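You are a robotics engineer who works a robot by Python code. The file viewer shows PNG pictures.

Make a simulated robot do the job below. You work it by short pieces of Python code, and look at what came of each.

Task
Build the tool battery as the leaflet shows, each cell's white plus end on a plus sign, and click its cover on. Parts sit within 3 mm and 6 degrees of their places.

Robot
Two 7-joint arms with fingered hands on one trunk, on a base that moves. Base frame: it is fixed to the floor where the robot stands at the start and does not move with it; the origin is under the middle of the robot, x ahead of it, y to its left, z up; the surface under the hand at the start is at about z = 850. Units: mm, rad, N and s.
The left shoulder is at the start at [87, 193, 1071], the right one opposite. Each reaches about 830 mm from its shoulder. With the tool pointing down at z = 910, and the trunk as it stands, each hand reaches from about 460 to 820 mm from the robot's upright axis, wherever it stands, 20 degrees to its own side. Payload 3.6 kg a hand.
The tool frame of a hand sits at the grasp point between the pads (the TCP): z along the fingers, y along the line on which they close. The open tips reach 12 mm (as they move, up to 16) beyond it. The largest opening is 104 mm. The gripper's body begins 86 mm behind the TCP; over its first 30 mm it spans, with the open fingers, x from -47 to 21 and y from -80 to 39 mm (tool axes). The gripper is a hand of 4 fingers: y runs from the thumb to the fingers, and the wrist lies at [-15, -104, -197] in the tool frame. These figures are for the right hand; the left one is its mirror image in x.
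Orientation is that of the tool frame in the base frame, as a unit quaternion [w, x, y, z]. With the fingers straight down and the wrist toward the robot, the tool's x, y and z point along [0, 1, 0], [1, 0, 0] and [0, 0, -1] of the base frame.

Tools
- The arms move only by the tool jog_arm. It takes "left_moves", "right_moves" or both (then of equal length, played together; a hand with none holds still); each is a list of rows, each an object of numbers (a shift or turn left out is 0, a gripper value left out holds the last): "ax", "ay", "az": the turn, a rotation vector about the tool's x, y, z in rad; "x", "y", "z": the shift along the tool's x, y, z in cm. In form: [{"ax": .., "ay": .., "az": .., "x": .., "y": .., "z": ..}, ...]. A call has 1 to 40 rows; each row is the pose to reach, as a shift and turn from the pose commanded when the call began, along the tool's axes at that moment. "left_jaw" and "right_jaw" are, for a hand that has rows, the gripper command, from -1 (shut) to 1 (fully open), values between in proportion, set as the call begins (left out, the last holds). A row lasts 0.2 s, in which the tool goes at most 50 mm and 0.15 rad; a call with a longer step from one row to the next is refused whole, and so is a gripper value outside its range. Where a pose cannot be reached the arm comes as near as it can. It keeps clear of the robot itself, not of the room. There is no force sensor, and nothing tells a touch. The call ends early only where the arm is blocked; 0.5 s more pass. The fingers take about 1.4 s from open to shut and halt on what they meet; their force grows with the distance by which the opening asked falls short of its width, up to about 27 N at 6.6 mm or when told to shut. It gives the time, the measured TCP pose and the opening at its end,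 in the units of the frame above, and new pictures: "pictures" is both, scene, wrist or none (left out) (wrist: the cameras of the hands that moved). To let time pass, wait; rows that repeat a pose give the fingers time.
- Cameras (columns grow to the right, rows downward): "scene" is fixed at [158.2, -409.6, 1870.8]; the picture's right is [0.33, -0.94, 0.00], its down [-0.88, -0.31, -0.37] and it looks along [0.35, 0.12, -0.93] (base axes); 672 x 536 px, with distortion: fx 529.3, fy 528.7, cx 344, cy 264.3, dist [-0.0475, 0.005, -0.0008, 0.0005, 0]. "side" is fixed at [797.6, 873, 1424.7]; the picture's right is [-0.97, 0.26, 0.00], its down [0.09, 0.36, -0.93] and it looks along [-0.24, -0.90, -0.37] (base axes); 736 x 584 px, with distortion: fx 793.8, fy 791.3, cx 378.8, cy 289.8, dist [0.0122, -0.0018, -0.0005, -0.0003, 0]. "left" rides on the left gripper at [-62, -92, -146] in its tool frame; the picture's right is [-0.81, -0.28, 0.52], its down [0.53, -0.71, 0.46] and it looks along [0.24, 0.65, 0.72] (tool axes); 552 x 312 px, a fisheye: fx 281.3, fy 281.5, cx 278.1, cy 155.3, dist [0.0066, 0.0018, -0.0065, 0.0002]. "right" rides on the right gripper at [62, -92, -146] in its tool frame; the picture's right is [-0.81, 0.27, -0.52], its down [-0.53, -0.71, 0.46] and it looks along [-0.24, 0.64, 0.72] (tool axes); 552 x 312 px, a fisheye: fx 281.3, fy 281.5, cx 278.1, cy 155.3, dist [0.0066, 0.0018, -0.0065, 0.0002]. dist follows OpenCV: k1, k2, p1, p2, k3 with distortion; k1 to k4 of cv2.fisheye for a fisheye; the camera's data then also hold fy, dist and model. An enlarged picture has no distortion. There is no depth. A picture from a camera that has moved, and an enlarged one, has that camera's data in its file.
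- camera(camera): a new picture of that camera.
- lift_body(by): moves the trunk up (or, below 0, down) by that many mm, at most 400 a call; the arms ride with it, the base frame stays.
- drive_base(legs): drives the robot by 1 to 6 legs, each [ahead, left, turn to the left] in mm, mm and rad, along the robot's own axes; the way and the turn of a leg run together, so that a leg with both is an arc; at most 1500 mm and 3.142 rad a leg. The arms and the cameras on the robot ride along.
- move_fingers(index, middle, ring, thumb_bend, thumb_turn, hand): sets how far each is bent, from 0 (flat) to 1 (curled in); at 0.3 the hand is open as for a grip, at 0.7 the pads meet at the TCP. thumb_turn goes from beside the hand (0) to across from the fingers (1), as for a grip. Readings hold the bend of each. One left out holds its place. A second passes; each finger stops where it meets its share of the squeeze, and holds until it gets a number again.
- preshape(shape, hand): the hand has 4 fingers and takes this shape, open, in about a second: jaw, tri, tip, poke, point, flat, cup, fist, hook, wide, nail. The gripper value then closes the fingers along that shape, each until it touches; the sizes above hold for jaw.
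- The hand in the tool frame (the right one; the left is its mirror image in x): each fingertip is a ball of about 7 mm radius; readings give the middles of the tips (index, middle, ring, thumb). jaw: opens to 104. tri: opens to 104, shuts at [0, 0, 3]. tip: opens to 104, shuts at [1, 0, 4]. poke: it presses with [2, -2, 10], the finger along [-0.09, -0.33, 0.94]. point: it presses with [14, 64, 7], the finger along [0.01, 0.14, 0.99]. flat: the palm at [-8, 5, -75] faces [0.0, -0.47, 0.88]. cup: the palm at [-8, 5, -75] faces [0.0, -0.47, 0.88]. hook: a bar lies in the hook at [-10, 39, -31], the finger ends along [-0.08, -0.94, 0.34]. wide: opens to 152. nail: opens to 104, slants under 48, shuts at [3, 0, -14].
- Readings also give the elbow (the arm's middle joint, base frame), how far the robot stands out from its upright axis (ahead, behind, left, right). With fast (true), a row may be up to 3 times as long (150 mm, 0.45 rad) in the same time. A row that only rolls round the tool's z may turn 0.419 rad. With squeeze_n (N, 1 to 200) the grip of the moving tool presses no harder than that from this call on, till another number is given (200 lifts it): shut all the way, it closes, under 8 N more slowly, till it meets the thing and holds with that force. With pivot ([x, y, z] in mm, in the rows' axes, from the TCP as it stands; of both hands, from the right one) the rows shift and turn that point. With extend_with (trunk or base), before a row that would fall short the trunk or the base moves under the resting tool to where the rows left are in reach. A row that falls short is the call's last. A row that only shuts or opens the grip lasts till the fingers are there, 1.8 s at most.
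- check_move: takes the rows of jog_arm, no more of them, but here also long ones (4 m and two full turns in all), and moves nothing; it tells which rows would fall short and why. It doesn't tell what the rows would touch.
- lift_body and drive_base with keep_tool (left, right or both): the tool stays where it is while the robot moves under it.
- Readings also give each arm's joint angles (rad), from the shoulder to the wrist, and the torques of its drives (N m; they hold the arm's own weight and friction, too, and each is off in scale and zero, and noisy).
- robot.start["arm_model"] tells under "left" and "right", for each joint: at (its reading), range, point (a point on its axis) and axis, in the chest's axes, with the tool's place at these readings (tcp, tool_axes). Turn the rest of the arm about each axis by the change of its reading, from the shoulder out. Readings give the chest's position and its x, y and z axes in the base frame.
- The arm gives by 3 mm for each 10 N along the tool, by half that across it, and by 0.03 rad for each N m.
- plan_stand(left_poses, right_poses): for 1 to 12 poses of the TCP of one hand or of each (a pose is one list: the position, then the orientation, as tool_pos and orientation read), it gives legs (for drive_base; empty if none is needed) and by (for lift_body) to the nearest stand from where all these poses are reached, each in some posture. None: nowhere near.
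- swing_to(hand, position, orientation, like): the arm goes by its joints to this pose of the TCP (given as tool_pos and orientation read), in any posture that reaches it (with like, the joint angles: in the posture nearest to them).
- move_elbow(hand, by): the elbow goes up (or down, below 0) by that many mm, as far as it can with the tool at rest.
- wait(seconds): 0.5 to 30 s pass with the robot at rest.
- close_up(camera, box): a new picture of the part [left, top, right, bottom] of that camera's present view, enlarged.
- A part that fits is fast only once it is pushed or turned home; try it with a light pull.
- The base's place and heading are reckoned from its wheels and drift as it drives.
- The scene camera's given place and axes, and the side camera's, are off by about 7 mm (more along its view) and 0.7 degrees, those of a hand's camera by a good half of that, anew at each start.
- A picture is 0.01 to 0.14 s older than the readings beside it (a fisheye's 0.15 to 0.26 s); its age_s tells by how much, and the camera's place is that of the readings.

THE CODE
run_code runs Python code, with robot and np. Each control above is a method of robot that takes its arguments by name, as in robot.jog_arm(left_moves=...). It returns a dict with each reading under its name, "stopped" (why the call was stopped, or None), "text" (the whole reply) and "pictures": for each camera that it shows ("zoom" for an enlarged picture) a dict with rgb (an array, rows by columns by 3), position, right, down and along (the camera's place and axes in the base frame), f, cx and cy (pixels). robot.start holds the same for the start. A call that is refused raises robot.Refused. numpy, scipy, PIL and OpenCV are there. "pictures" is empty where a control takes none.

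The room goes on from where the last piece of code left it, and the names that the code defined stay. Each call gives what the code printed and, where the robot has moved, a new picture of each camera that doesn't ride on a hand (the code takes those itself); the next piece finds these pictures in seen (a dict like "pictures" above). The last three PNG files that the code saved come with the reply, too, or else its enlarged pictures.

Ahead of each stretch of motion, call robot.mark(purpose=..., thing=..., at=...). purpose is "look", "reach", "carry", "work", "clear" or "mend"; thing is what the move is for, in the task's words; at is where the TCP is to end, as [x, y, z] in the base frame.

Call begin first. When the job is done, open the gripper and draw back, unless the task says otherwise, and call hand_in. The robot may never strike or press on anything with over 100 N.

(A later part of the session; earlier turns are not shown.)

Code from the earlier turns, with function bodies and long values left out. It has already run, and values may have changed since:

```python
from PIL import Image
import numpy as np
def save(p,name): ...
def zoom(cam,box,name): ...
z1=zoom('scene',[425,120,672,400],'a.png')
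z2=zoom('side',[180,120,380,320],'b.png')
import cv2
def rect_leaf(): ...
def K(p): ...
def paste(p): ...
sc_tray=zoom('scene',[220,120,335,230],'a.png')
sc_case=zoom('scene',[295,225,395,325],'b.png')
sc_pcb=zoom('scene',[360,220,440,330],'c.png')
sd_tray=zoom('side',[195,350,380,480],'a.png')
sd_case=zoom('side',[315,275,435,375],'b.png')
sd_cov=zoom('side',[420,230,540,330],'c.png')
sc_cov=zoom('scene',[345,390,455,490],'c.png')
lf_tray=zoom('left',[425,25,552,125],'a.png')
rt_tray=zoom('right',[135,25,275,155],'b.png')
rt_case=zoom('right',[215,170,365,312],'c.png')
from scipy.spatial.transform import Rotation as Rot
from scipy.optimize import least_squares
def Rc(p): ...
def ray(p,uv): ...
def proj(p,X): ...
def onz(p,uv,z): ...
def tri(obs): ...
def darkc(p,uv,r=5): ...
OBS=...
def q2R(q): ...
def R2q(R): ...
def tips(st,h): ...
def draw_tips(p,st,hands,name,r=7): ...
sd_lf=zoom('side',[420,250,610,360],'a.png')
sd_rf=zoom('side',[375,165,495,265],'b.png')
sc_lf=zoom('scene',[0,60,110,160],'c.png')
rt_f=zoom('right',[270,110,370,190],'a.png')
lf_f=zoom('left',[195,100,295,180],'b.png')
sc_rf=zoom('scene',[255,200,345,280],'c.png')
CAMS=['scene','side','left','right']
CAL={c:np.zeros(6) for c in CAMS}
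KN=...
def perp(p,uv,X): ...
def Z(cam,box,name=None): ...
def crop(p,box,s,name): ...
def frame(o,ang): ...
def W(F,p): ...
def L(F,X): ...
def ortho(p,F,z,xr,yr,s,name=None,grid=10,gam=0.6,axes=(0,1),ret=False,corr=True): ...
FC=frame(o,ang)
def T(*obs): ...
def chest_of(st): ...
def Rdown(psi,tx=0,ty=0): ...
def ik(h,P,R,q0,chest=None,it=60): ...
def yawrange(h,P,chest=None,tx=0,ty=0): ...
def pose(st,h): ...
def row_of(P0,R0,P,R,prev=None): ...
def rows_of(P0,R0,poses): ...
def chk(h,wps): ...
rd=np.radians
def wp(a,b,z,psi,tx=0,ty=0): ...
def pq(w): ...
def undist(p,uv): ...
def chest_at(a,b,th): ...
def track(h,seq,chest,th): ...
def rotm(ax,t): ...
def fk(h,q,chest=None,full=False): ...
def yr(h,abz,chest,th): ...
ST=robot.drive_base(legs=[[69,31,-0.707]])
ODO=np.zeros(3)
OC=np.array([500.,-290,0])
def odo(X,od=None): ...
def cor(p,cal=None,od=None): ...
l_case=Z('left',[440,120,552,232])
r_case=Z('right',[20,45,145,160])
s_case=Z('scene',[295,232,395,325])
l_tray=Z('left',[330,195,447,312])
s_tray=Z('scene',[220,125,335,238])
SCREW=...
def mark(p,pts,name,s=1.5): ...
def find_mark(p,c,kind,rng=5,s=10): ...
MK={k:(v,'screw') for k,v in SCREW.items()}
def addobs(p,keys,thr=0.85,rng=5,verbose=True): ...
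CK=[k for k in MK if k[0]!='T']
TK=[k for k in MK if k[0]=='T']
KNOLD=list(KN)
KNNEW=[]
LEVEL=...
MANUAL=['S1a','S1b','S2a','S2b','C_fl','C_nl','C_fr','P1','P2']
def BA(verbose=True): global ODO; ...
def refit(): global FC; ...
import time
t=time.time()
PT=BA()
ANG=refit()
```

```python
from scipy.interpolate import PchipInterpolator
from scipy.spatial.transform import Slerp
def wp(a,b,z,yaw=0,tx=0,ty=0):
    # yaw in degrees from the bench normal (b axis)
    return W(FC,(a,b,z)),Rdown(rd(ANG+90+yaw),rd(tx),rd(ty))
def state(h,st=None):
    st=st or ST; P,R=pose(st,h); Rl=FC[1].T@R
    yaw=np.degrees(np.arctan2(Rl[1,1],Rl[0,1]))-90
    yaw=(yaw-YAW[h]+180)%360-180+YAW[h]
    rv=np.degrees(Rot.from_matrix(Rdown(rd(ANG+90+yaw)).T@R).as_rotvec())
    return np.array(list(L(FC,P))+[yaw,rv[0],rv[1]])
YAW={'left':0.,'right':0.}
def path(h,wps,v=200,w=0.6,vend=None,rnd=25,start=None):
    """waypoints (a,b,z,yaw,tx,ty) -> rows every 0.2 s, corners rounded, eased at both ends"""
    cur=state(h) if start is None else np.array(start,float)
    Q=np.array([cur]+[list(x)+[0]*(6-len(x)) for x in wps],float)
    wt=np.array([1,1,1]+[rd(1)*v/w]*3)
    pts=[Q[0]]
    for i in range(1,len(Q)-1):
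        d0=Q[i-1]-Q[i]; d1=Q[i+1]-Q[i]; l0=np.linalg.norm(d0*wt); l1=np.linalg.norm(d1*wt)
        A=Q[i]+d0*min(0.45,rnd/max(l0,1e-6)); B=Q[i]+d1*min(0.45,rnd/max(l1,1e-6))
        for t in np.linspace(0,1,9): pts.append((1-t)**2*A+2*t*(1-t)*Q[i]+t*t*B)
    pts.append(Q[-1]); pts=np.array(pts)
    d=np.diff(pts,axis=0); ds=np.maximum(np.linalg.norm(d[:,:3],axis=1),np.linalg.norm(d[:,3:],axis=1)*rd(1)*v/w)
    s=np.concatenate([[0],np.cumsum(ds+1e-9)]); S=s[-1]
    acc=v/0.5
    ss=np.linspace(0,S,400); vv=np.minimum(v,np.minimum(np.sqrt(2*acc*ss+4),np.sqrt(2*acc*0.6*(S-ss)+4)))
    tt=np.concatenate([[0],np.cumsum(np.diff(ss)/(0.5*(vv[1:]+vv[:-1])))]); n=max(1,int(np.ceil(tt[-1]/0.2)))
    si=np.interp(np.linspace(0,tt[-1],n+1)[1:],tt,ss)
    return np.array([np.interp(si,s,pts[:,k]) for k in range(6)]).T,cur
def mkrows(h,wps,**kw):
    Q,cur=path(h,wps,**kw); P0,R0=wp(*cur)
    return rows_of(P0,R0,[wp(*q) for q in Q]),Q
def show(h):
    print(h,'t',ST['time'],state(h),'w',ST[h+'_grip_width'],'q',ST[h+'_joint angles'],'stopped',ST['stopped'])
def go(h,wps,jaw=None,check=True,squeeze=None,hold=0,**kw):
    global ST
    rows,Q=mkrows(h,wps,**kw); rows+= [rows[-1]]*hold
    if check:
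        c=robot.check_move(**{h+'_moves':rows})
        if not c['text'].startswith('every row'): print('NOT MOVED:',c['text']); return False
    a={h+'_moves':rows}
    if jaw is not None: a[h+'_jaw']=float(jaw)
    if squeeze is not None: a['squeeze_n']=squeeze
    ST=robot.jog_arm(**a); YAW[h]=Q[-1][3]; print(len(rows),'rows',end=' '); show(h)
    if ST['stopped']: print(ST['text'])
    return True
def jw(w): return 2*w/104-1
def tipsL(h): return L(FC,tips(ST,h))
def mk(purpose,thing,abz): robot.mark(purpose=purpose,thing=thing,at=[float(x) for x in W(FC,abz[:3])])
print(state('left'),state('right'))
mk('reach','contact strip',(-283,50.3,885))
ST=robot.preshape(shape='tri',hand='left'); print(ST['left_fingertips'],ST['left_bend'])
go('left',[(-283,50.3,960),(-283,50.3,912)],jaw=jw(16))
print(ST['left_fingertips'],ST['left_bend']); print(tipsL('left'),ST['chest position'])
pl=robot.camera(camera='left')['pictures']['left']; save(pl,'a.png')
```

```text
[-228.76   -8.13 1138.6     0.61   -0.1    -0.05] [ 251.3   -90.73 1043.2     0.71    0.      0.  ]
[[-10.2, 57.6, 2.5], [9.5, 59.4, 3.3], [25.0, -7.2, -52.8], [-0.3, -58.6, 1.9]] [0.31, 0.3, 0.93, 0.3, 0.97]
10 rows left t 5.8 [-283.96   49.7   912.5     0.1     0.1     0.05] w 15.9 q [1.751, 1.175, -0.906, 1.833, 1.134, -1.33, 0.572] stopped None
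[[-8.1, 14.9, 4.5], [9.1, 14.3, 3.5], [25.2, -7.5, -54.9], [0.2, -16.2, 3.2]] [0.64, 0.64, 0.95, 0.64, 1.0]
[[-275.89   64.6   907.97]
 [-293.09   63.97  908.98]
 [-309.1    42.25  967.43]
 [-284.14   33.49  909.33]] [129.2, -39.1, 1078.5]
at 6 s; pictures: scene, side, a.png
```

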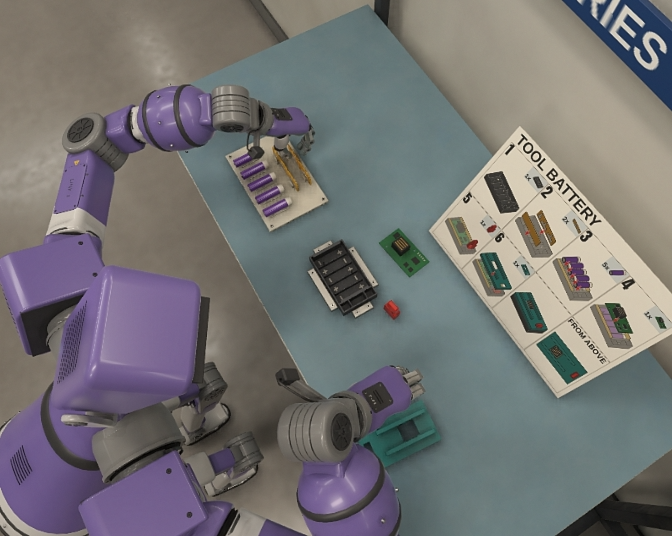

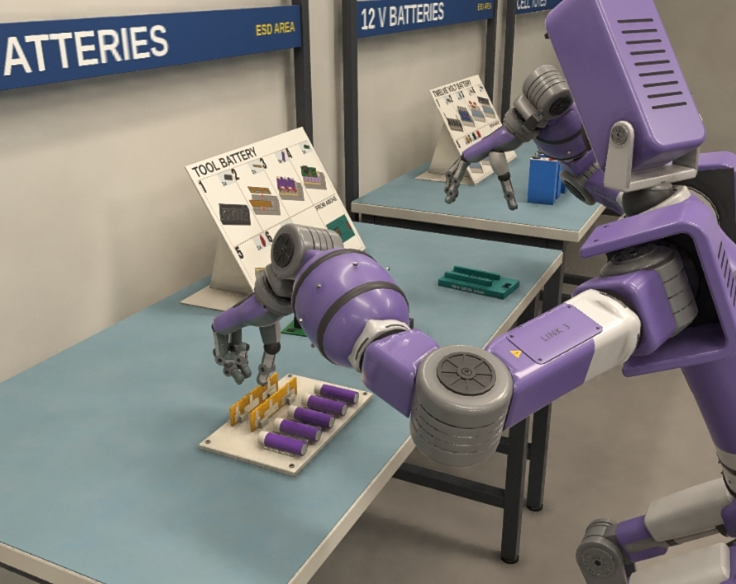

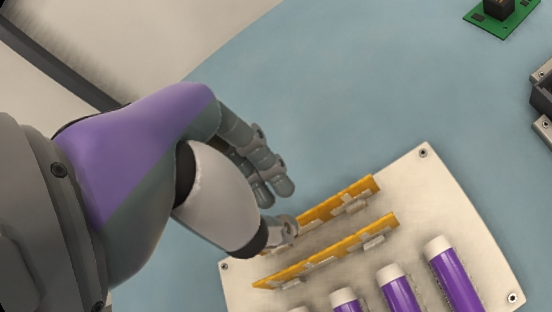

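```python
l2=Z('left',[215,130,400,312]); l2b=Z('left',[400,125,552,312]); sd2=Z('side',[195,325,320,425]); sc2=Z('scene',[250,100,340,200])
addobs(l2,TK); addobs(l2b,TK+['F_ln','F_lf'])
def box_edges(c,size,yaw=0):
    c=np.array(c,float); h=np.array(size)/2; Rz=rotm((0,0,1),rd(yaw)); E=[]
    for ax in range(3):
        o=[i for i in range(3) if i!=ax]
        for s0 in(-1,1):
            for s1 in(-1,1):
                a=np.zeros(3);a[o[0]]=s0*h[o[0]];a[o[1]]=s1*h[o[1]];b=a.copy();a[ax]=-h[ax];b[ax]=h[ax]; E.append((W(FC,c+Rz@a),W(FC,c+Rz@b)))
    return E
def over(p,name,edges=(),balls=(),s=1.5,r=6.5,gam=0.8):
    q=cor(p); im=cv2.resize(p['rgb'],None,fx=s,fy=s,interpolation=cv2.INTER_CUBIC); im=(255*(im/255.)**gam).astype(np.uint8); ov=im.copy()
    f=lambda X:tuple(np.clip((((proj(q,X)+.5)*s-.5)*8),-1e6,1e6).astype(int).tolist())
    for a,b in edges: cv2.line(ov,f(a),f(b),(0,255,255),1,cv2.LINE_AA,3)
    for X in balls: cv2.circle(ov,f(X),int(8*s*r*q['f']/((X-q['position'])@q['along'])),(255,255,0),1,cv2.LINE_AA,3)
    Image.fromarray(cv2.addWeighted(im,.35,ov,.65,0)).save(name)
E=box_edges((-280.5,50.3,872.9),(114,3,30))+box_edges((-280.5,18.2,872.9),(114,3,30))
B=tips(ST,'left')[[0,1,3]]
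over(l2,'a.png',E,B); over(sd2,'b.png',E,B); over(sc2,'c.png',E,B)
```

```text
T_fl 0.93 [ 3.1 -1.4]; 
T_nl 0.96 [3.1 0.6]; T_fr 0.96 [-0.2 -0.7]; T_nr 0.96 [-0.1  1.2]; F_ln 0.94 [-1.5  0.6];
at 6 s; pictures: a.png, b.png, c.png
```

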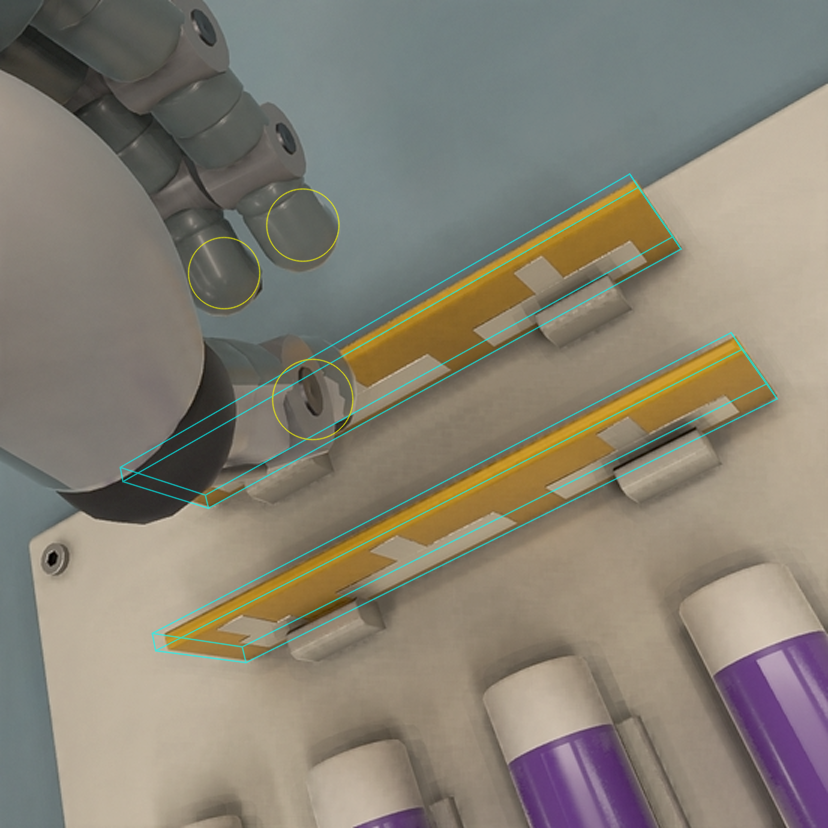

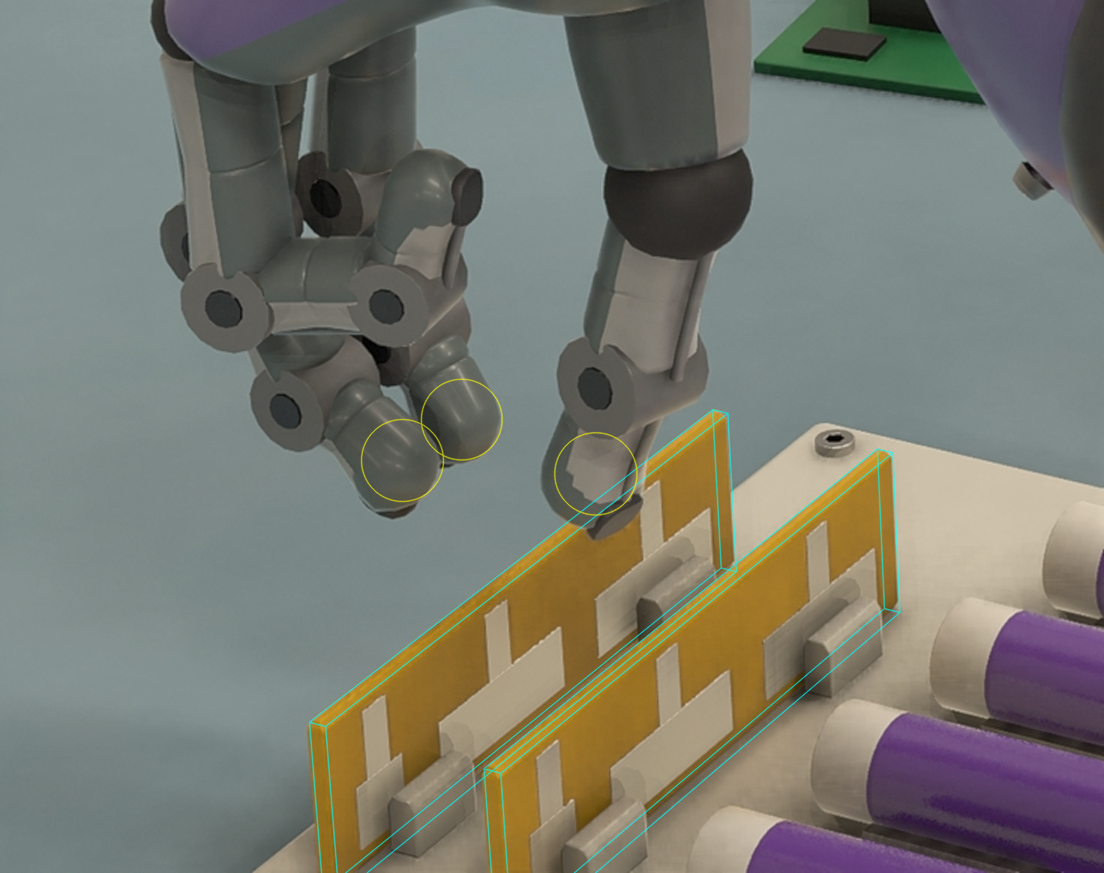

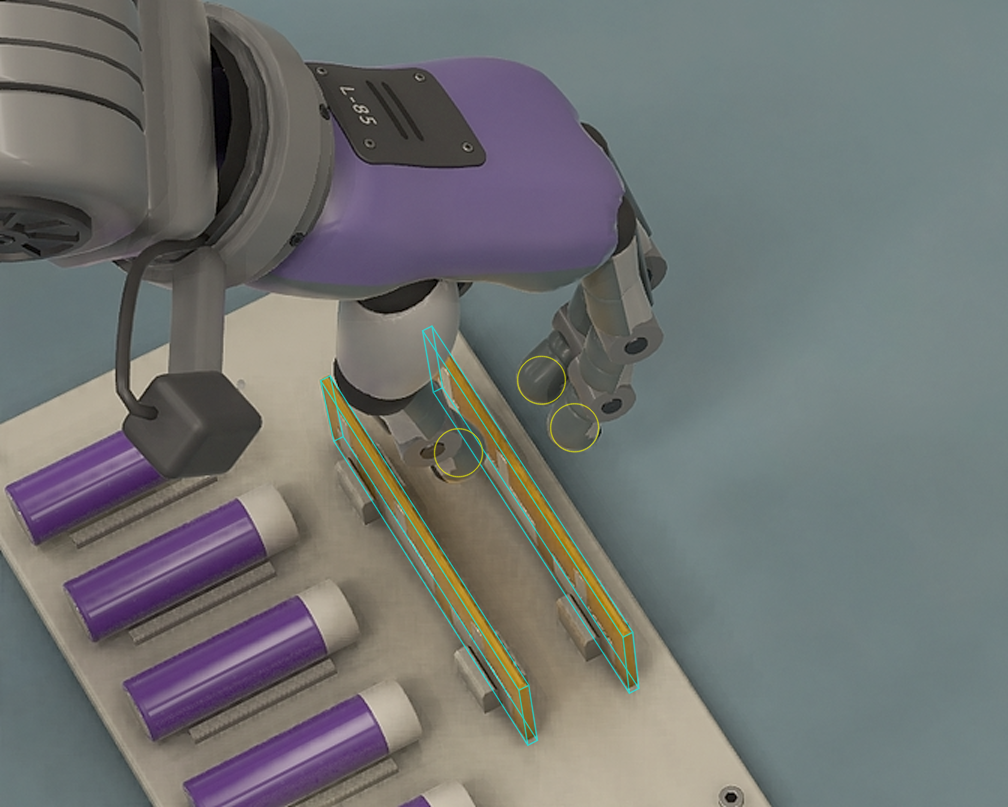

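```python
def un(uv,s=1.5): return (np.array(uv,float)+.5)/s-.5
tl=tips(ST,'left')
KNNEW+=[(l2,un((298,234)),tl[0]),(l2,un((225,277)),tl[1]),(sd2,un((462,421)),tl[0]),(sd2,un((399,467)),tl[1]),(sd2,un((586,480)),tl[3]),(sc2,un((574,427)),tl[0]),(sc2,un((543,381)),tl[1])]
PT=BA(); ANG=refit()
for k in ['T_nl','T_fl','T_fr','T_nr','S1a','S1b','S2a','S2b','C_fl','C_nl','C_fr','P1','P2','p0']: print(k,L(FC,PT[k]),tri([(cor(p),uv) for p,uv in OBS[k]])[1])
print([perp(cor(p),uv,X) for p,uv,X in KNNEW])
print(state('left'))
```

```text
scene [  2.84   6.23 -17.17  -2.8    5.26   8.88]
side [-2.69 -0.76 -4.24 -1.07 -3.22 -0.16]
left [-1.15 -0.42 -2.63 -7.65 -5.57  4.14]
right [-0.49 -4.4   2.63  2.57 -2.85  5.08]
odo [1.01 1.26 2.75] cost 51.569380781756834 354 150 sd pt [0.52 0.5  0.51]
stand errs [[-0.32 -0.03 -0.01  0.29  0.69 -0.3 ]
 [ 0.53  0.16 -0.5   0.73 -0.45  1.76]
 [-0.03  0.46  1.93  0.42 -0.31 -1.04]
 [ 0.2  -0.32  0.1  -0.69 -0.49  0.11]
 [-0.22 -0.1  -0.1  -0.19  0.6  -0.16]]
FC [ 501.87 -293.76] -130.28268628119497
T_nl [-382.16  -71.1   860.61] [0.25 0.76 0.66 0.66 0.46 1.17]
T_fl [-382.22   56.31  860.62] [0.23 0.65 0.83 0.88 0.64 1.4 ]
T_fr [-179.65   56.22  860.6 ] [0.29 0.55 0.09 0.79 0.61 1.58 0.48 0.48]
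T_nr [-179.54  -71.13  860.62] [0.36 0.72 0.44 1.59 0.39 0.64]
S1a [-337.31   18.14  888.  ] [0.26 0.13 0.24 0.17]
S1b [-223.83   18.45  887.92] [1.24 1.02 1.   0.85]
S2a [-337.26   50.39  888.  ] [0.11 0.51 0.78 0.5 ]
S2b [-223.82   50.58  887.93] [0.54 0.74 0.98 0.86]
C_fl [-70.44  39.56 874.16] [0.38 0.35 0.63]
C_nl [-70.43 -39.29 874.21] [0.11 0.18 0.26]
C_fr [ 70.66  38.97 874.15] [0.2 0.2]
P1 [-43.22 -19.85 881.74] [0.05 0.05]
P2 [  0.72  20.38 881.76] [0.09 0.09]
p0 [-54.48  24.07 854.12] [0.23 0.19 0.61 0.52]
[array([ 0.84, -1.29]), array([-0.1 , -0.43]), array([-0.5 , -0.04]), array([ 0.08, -0.85]), array([ 1.08, -0.78]), array([ 0.02, -0.18]), array([-0.54, -0.61])]
[-284.44   49.85  912.5     0.08    0.1     0.05]
at 6 s; pictures: none, as the robot has not moved
```

```python
def grip(h,jaw,squeeze=None,n=1):
    global ST
    a={h+'_moves':[dict(x=0.)]*n,h+'_jaw':float(jaw)}
    if squeeze is not None: a['squeeze_n']=squeeze
    ST=robot.jog_arm(**a); show(h); print(ST[h+'_fingertips'])
go('left',[(-283,51.0,886)],v=80)
grip('left',-1,12)
l3=Z('left',[215,130,420,312]); sd3=Z('side',[195,335,320,435])
B=tips(ST,'left')[[0,1,3]]; print(tipsL('left'))
over(l3,'a.png',E,B); over(sd3,'b.png',E,B)
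```

```text
5 rows left t 7.1 [-282.9    50.5   884.1     0.08    0.06    0.15] w 15.9 q [1.689, 1.178, -0.922, 1.84, 1.096, -1.267, 0.592] stopped None
left t 8.2 [-283.1    50.59  884.1     0.18    0.      0.  ] w 0.1 q [1.689, 1.178, -0.922, 1.84, 1.094, -1.265, 0.592] stopped None
[[-9.3, 6.8, 4.5], [8.3, 6.9, 4.9], [24.9, -7.7, -57.8], [-0.5, -6.5, 3.7]]
[[-273.82   57.42  879.6 ]
 [-291.43   57.46  879.2 ]
 [-307.98   42.81  941.9 ]
 [-282.58   44.09  880.4 ]]
at 8 s; pictures: scene, side, a.png, b.png
```

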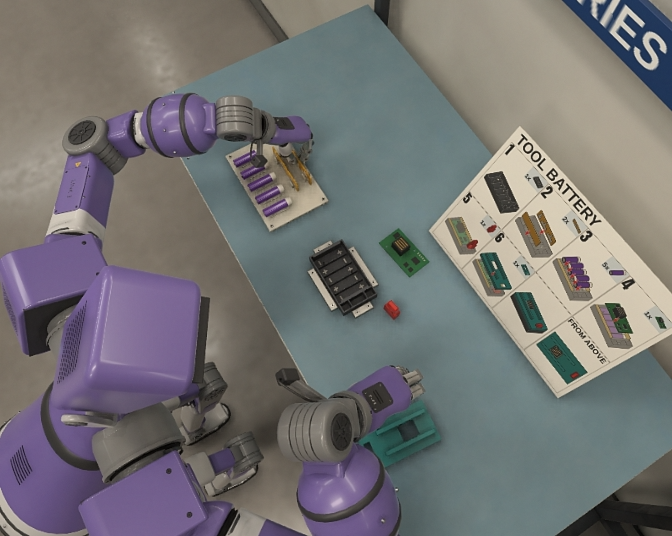

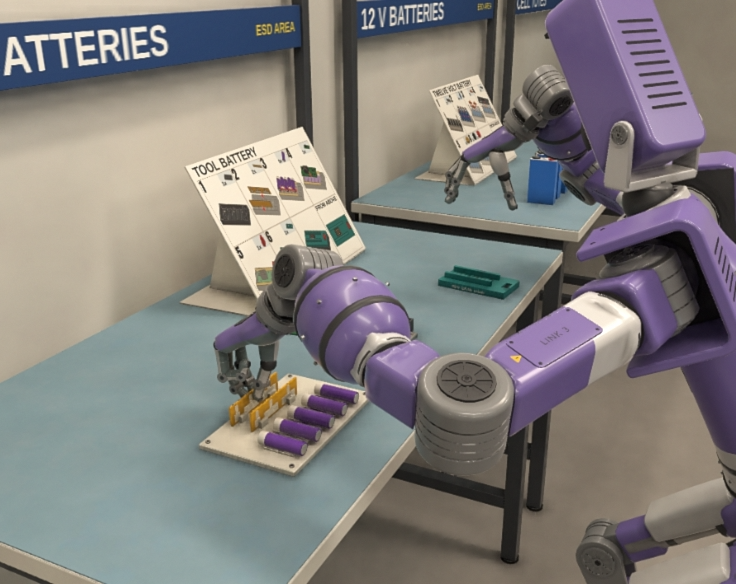

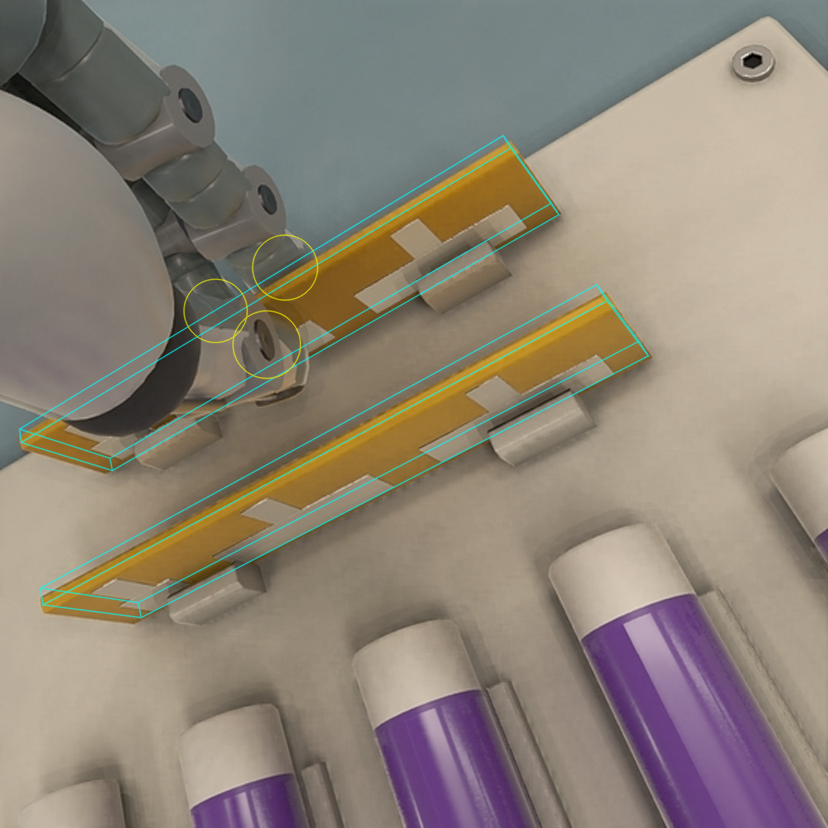

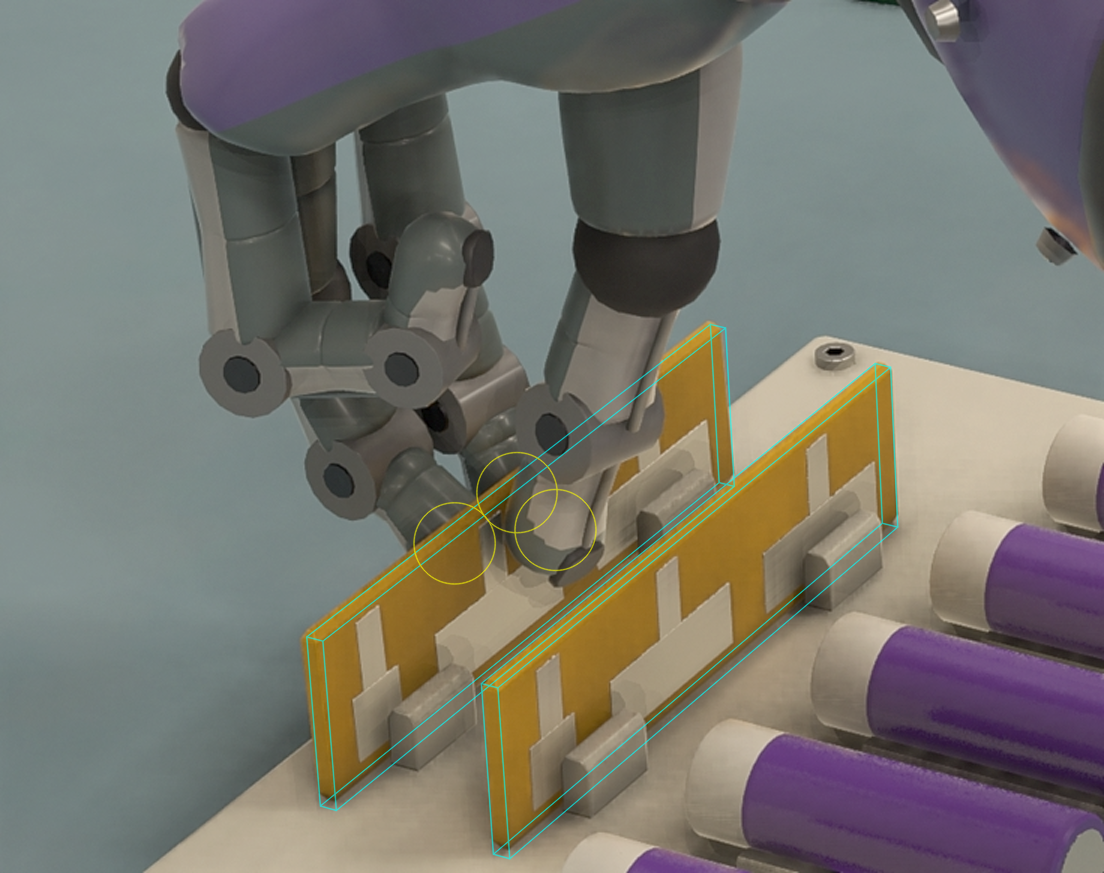

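```python
mk('carry','contact strip',(-12.8,34.9,884))
go('left',[(-283,50.6,930),(-12.8,34.9,930),(-12.8,34.9,908)],v=200,rnd=22)
print(ST['left_fingertips'])
pl=robot.camera(camera='left')['pictures']['left']
l4=Z('left',[215,110,440,312]); r4=Z('right',[20,30,140,150]); s4=Z('scene',[295,220,395,320])
save(l4,'a.png'); save(r4,'b.png'); save(s4,'c.png')
```

```text
12 rows left t 11.1 [-12.9   33.68 907.6   -0.43  -0.05   0.1 ] w 0.1 q [1.88, 0.527, -1.108, 1.955, 0.812, -1.733, 1.152] stopped None
[[-9.3, 6.8, 4.5], [9.5, 6.2, 3.9], [25.3, -4.7, -66.2], [-0.5, -6.5, 3.7]]
at 11 s; pictures: scene, side, a.png, b.png, c.png
```

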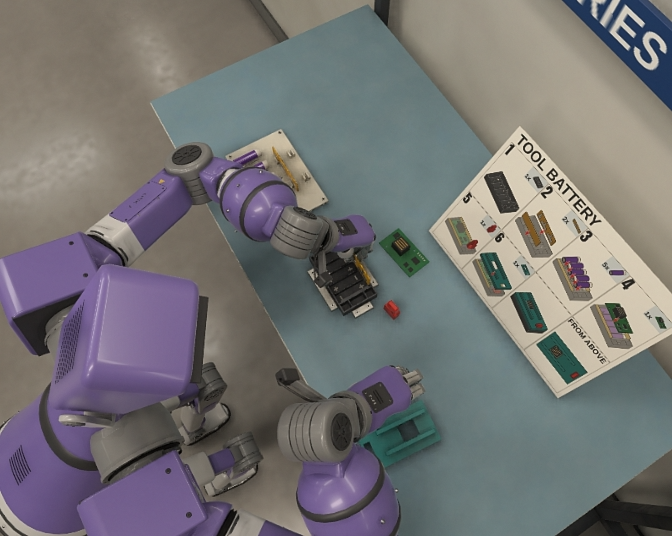

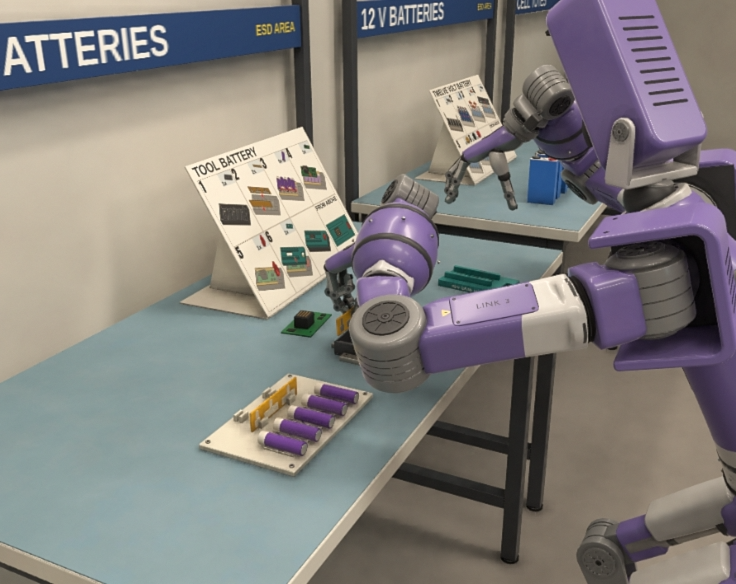

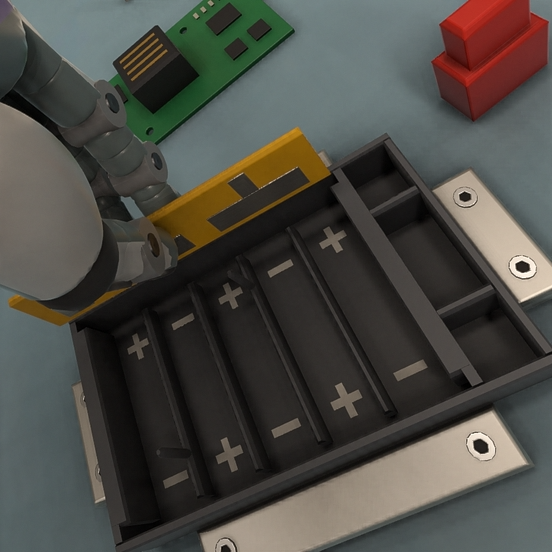

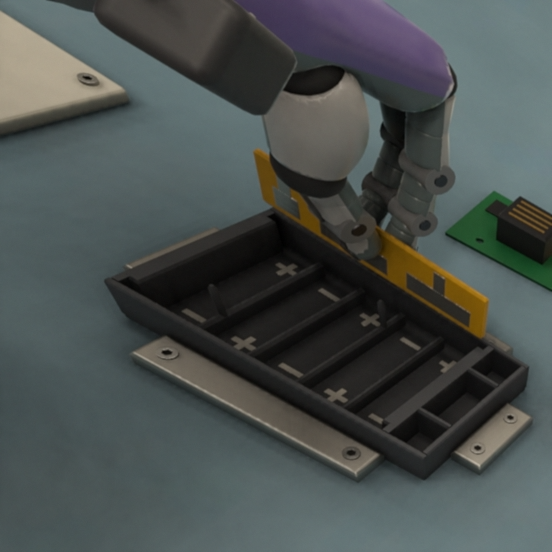

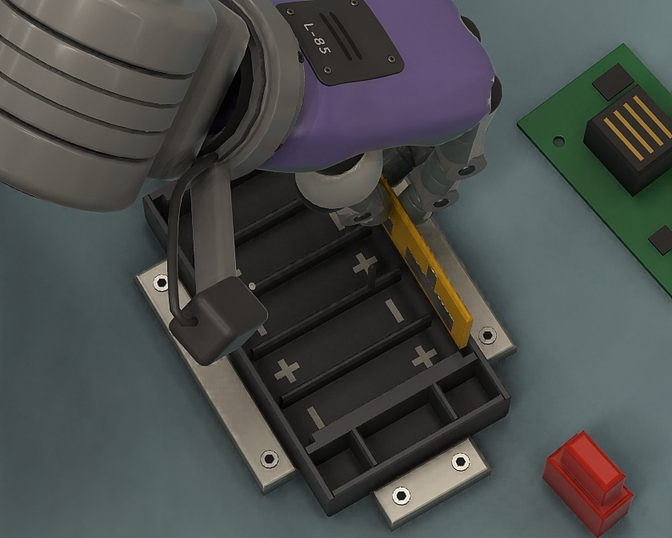

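```python
from scipy.spatial import ConvexHull
from scipy.ndimage import map_coordinates
cor0=cor
def cor(p,cal=None,od=None):
    if cal is None and 'fix' in p:
        q=dict(p); q.update(p['fix']); return q
    return cor0(p,cal,od)
def refine(p,keys=None,verbose=True,thr=0.88,rng=4):
    p.pop('fix',None); q=cor(p); keys=keys or list(MK); X=[];U=[];used=[]
    for k in keys:
        c,kind=MK[k]; Xw=W(FC,c)
        if (Xw-q['position'])@q['along']<20: continue
        uv0=proj(q,Xw); h,w=p['rgb'].shape[:2]
        if not(12<uv0[0]<w-12 and 12<uv0[1]<h-12): continue
        uv,sc,qq=find_mark(p,c,kind,rng)
        if sc>thr: X.append(Xw);U.append(uv);used.append(k)
    if not X: print('no marks',p['cam']); return None
    X=np.array(X);U=np.array(U); R0=Rc(q); pos0=q['position']
    piv=X.mean(0)
    def cam(x):
        D=Rot.from_rotvec(x[3:]*1e-3).as_matrix(); R=D@R0; r=dict(q); r['position']=piv+D@(pos0-piv)+x[:3]; r['right'],r['down'],r['along']=R.T; return r
    hand=p['cam'] in('left','right')
    def f(x):
        r=cam(x); e=(proj(r,X)-U)*((X-r['position'])@r['along'])[:,None]/r['f']
        return np.concatenate([e.ravel()/0.12,x[:3]/1.0,x[3:]/(3 if hand else 1)])
    s=least_squares(f,np.zeros(6),loss='soft_l1',f_scale=2); r=cam(s.x)
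    p['fix']={k:r[k] for k in('position','right','down','along')}; p['marks']=list(zip(used,U))
    D=Rot.from_rotvec(s.x[3:]*1e-3).as_matrix(); p['T']=(D,piv-D@piv+s.x[:3])
    if verbose: print(p['cam'],used,'shift',s.x[:3]@FC[1],'rot mrad',s.x[3:]@FC[1],'rms %.2f'%(0.12*np.sqrt(np.mean(s.fun[:-6]**2))))
    return p['T']
def cbox(size,ch=0.,c=(0,0,0)):
    h=np.array(size)/2; V=[]
    for sx in(-1,1):
        for sy in(-1,1):
            for sz in(-1,1):
                s=np.array([sx,sy,sz])
                if ch==0: V.append(s*h)
                else:
                    for k in range(3):
                        d=np.full(3,ch); d[k]=0; V.append(s*(h-d))
    return np.array(V)+c
def place(V,x): return W(FC,V@Rot.from_rotvec(rd(np.array(x[3:6]))).as_matrix().T+x[:3])
def score(p,kind):
    f=p['rgb'].astype(np.float32); r,g,b=f[...,0],f[...,1],f[...,2]; s=r+g+b+30
    if kind=='yellow': return (np.minimum(r,1.5*g)-b)/s, 0.18
    if kind=='purple': return (np.minimum(r,b)-g)/s, 0.05
    if kind=='green': return (g-np.maximum(r,b))/s, 0.07
    if kind=='red': return (r-g)/s, 0.2
    if kind=='teal': return (g-r)/s, 0.14
def fit_sil(pics,V,x0,kind,sig=(3,3,3,3,3,3),win=(3,1.5,0.8),names=None,step=6,verbose=True,skip=None):
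    x=np.array(x0,float); Vs=V if isinstance(V,list) else [V]; VV=np.vstack(Vs); off=np.cumsum([0]+[len(v) for v in Vs])
    for wmm in win:
        D=[]
        for p in pics:
            q=cor(p); Xw=place(VV,x); uv=proj(q,Xw); sc,th=score(p,kind); lin=p['rgb'].astype(np.float32); px=q['f']/((Xw.mean(0)-q['position'])@q['along']); H,Wd=sc.shape; d=[]
            hulls=[ConvexHull(uv[off[m]:off[m+1]]) for m in range(len(Vs))]
            for m,hl in enumerate(hulls):
              hv=hl.vertices+off[m]
              for i,j in zip(hv,np.roll(hv,-1)):
                e=uv[j]-uv[i]; l=np.linalg.norm(e)
                if l<4: continue
                n=np.array([e[1],-e[0]])/l
                for t in np.linspace(0,1,max(2,int(l/step))+2)[1:-1]:
                    c=uv[i]+t*e
                    if not(4<c[0]<Wd-5 and 4<c[1]<H-5): continue
                    if any(mm!=m and (h2.equations[:,:2]@c+h2.equations[:,2]).max()<2 for mm,h2 in enumerate(hulls)): continue
                    if skip is not None and skip(p,VV[i],VV[j]): continue
                    ts=np.arange(-wmm*px-2,wmm*px+2,0.25); P=c+ts[:,None]*n
                    v=map_coordinates(sc,[P[:,1],P[:,0]],order=1,mode='nearest'); k=np.where((v[:-1]>th)&(v[1:]<=th))[0]
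                    if len(k)==0: continue
                    k=k[np.argmin(abs(ts[k]))]
                    t2=ts[k]+np.arange(-3,3.01,0.25); P2=c+t2[:,None]*n
                    col=np.array([map_coordinates(lin[...,ch],[P2[:,1],P2[:,0]],order=1,mode='nearest') for ch in range(3)]).T
                    dd=col[-1]-col[0]; w=(col-col[0])@dd/(dd@dd+1e-6); kk=np.where((w[:-1]<.5)&(w[1:]>=.5))[0]
                    tt=t2[kk[np.argmin(abs(kk-12))]]+0.125 if len(kk) else ts[k]
                    d.append((i,j,c+tt*n))
            D.append((p,q,px,d))
        def f(y):
            r=[]; Xw=place(VV,y)
            for p,q,px,d in D:
                if not d: continue
                uv=proj(q,Xw); I=np.array([a[0] for a in d]);J=np.array([a[1] for a in d]);C=np.array([a[2] for a in d])
                e=uv[J]-uv[I]; n=np.stack([e[:,1],-e[:,0]],1)/np.linalg.norm(e,axis=1)[:,None]; r.append(((C-uv[I])*n).sum(1)/px/0.25)
            return np.concatenate(r+[(y-x0)/np.array(sig)])
        s=least_squares(f,x,loss='cauchy',f_scale=max(1,wmm)); x=s.x
    if verbose: print('fit',x,'n',[len(d[3]) for d in D],'med %.2f mean %.2f'%(0.25*np.median(abs(s.fun[:-6])),0.25*np.mean(s.fun[:-6])),'sd',np.sqrt(np.diag(np.linalg.inv(s.jac.T@s.jac))))
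    if names:
        for (p,q,px,d),nm in zip(D,names):
            S=1.6; im=cv2.resize(p['rgb'],None,fx=S,fy=S,interpolation=cv2.INTER_CUBIC); im=(255*(im/255.)**.75).astype(np.uint8); uv=(proj(q,place(VV,x))+.5)*S-.5
            for m in range(len(Vs)):
                u=uv[off[m]:off[m+1]]; cv2.polylines(im,[(u[ConvexHull(u).vertices]*8).astype(np.int32)],True,(0,255,255),1,cv2.LINE_AA,3)
            for a in d: cv2.circle(im,tuple((((a[2]+.5)*S-.5)*8).astype(int).tolist()),10,(255,0,0),-1,cv2.LINE_AA,3)
            Image.fromarray(im).save(nm)
    return x
for p in (l4,r4,s4): refine(p)
VS=cbox((114,3,30),0.6)
xs=fit_sil([l4,r4,s4],VS,np.array([-10.2,34.5,896.5,0,0,0]),'yellow',names=['a.png','b.png','c.png'])
print('bottom corners',L(FC,place(np.array([[-57,0,-15],[57,0,-15]]),xs)))
```

```text
left ['F_nr', 'F_rn', 'F_rf', 'p0', 'm0', 'p1', 'm1', 'p2', 'm2', 'p3', 'm3', 'p4', 'm4'] shift [ 0.03  2.52 -0.66] rot mrad [1.18 0.75 1.42] rms 0.05
right ['F_nl', 'F_nr', 'F_rn', 'F_rf', 'T_fr', 'p0', 'm0', 'p1', 'm1', 'p2', 'm2', 'p3', 'm3'] shift [ 0.06  1.17 -0.03] rot mrad [ 0.2  -1.02  0.14] rms 0.07
scene ['F_nl', 'F_nr', 'F_fr', 'F_rn', 'F_rf', 'p3', 'm3', 'p4', 'm4'] shift [-0.2   0.17 -0.53] rot mrad [ 0.13 -0.13 -0.  ] rms 0.05
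fit [-10.06  33.42 899.43  -1.94   0.25  -0.73] n [93, 78, 58] med 0.16 mean -0.01 sd [0.07 0.07 0.14 0.17 0.19 0.08]
bottom corners [[-67.13  33.64 884.67]
 [ 46.86  32.18 884.2 ]]
at 11 s; pictures: a.png, b.png, c.png
```

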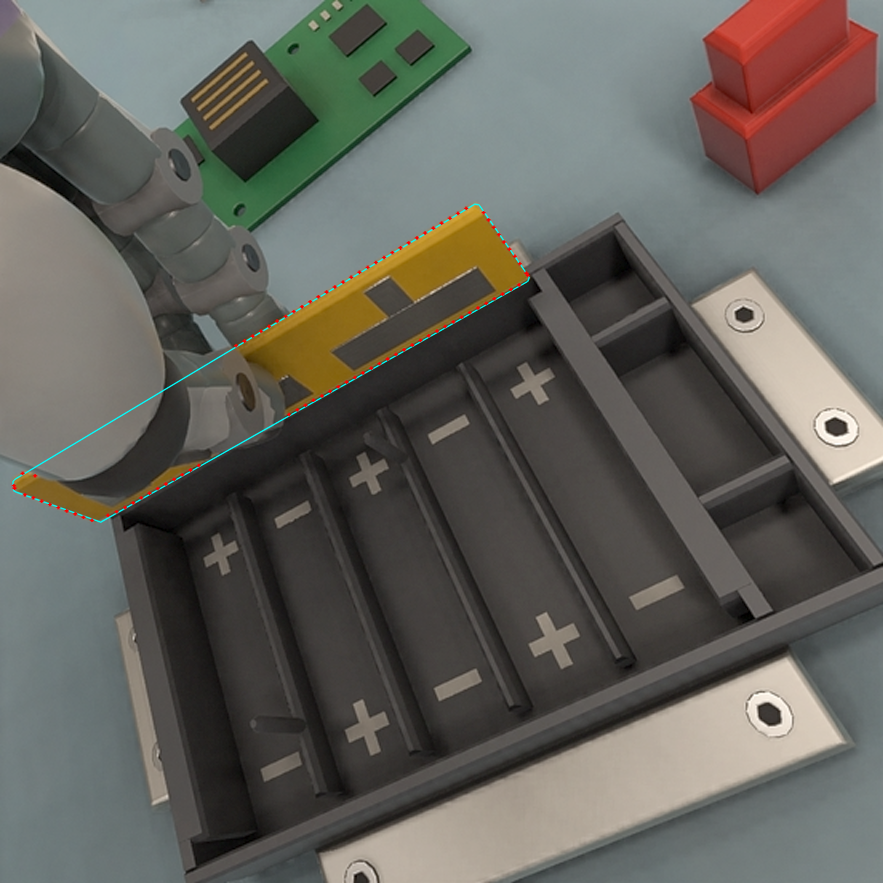

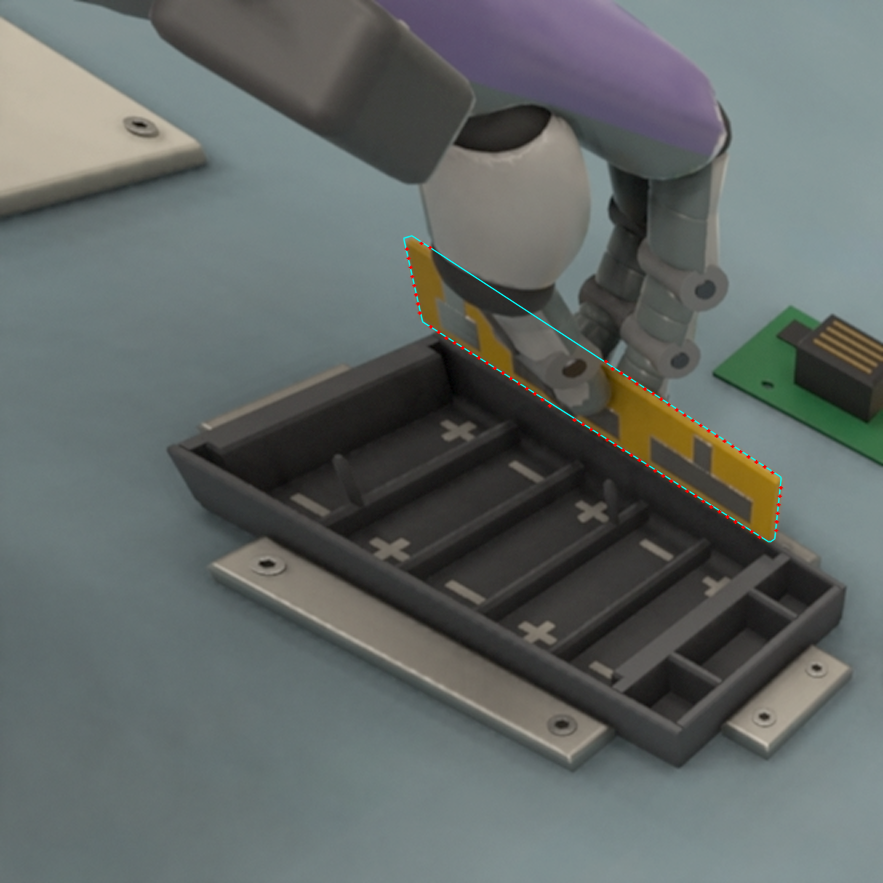

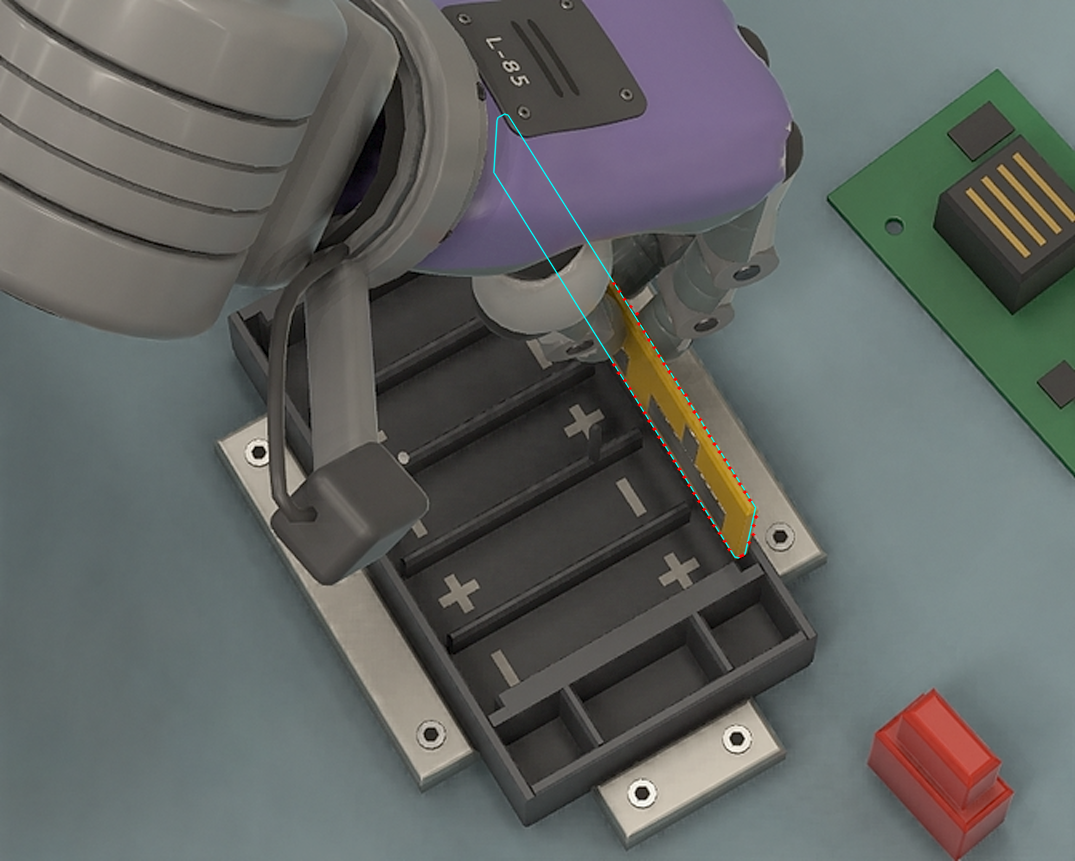

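```python
ortho(l4,FC,874.2,(30,75),(-45,45),12,'a.png',grid=2,gam=0.45)
ortho(l4,FC,874.2,(-75,-50),(-45,45),12,'b.png',grid=2,gam=0.45)
refine(s_case)
ortho(s_case,FC,874.2,(-75,75),(-45,45),10,'c.png',grid=5,gam=0.5)
```

```text
scene ['F_ln', 'F_lf', 'F_nl', 'F_fl', 'F_nr', 'F_fr', 'F_rn', 'F_rf', 'p0', 'm0', 'p1', 'm1', 'm2', 'p3', 'm3', 'p4', 'm4'] shift [-0.11  0.08 -0.38] rot mrad [ 0.22 -0.1  -0.01] rms 0.04
at 11 s; pictures: a.png, b.png, c.png
```

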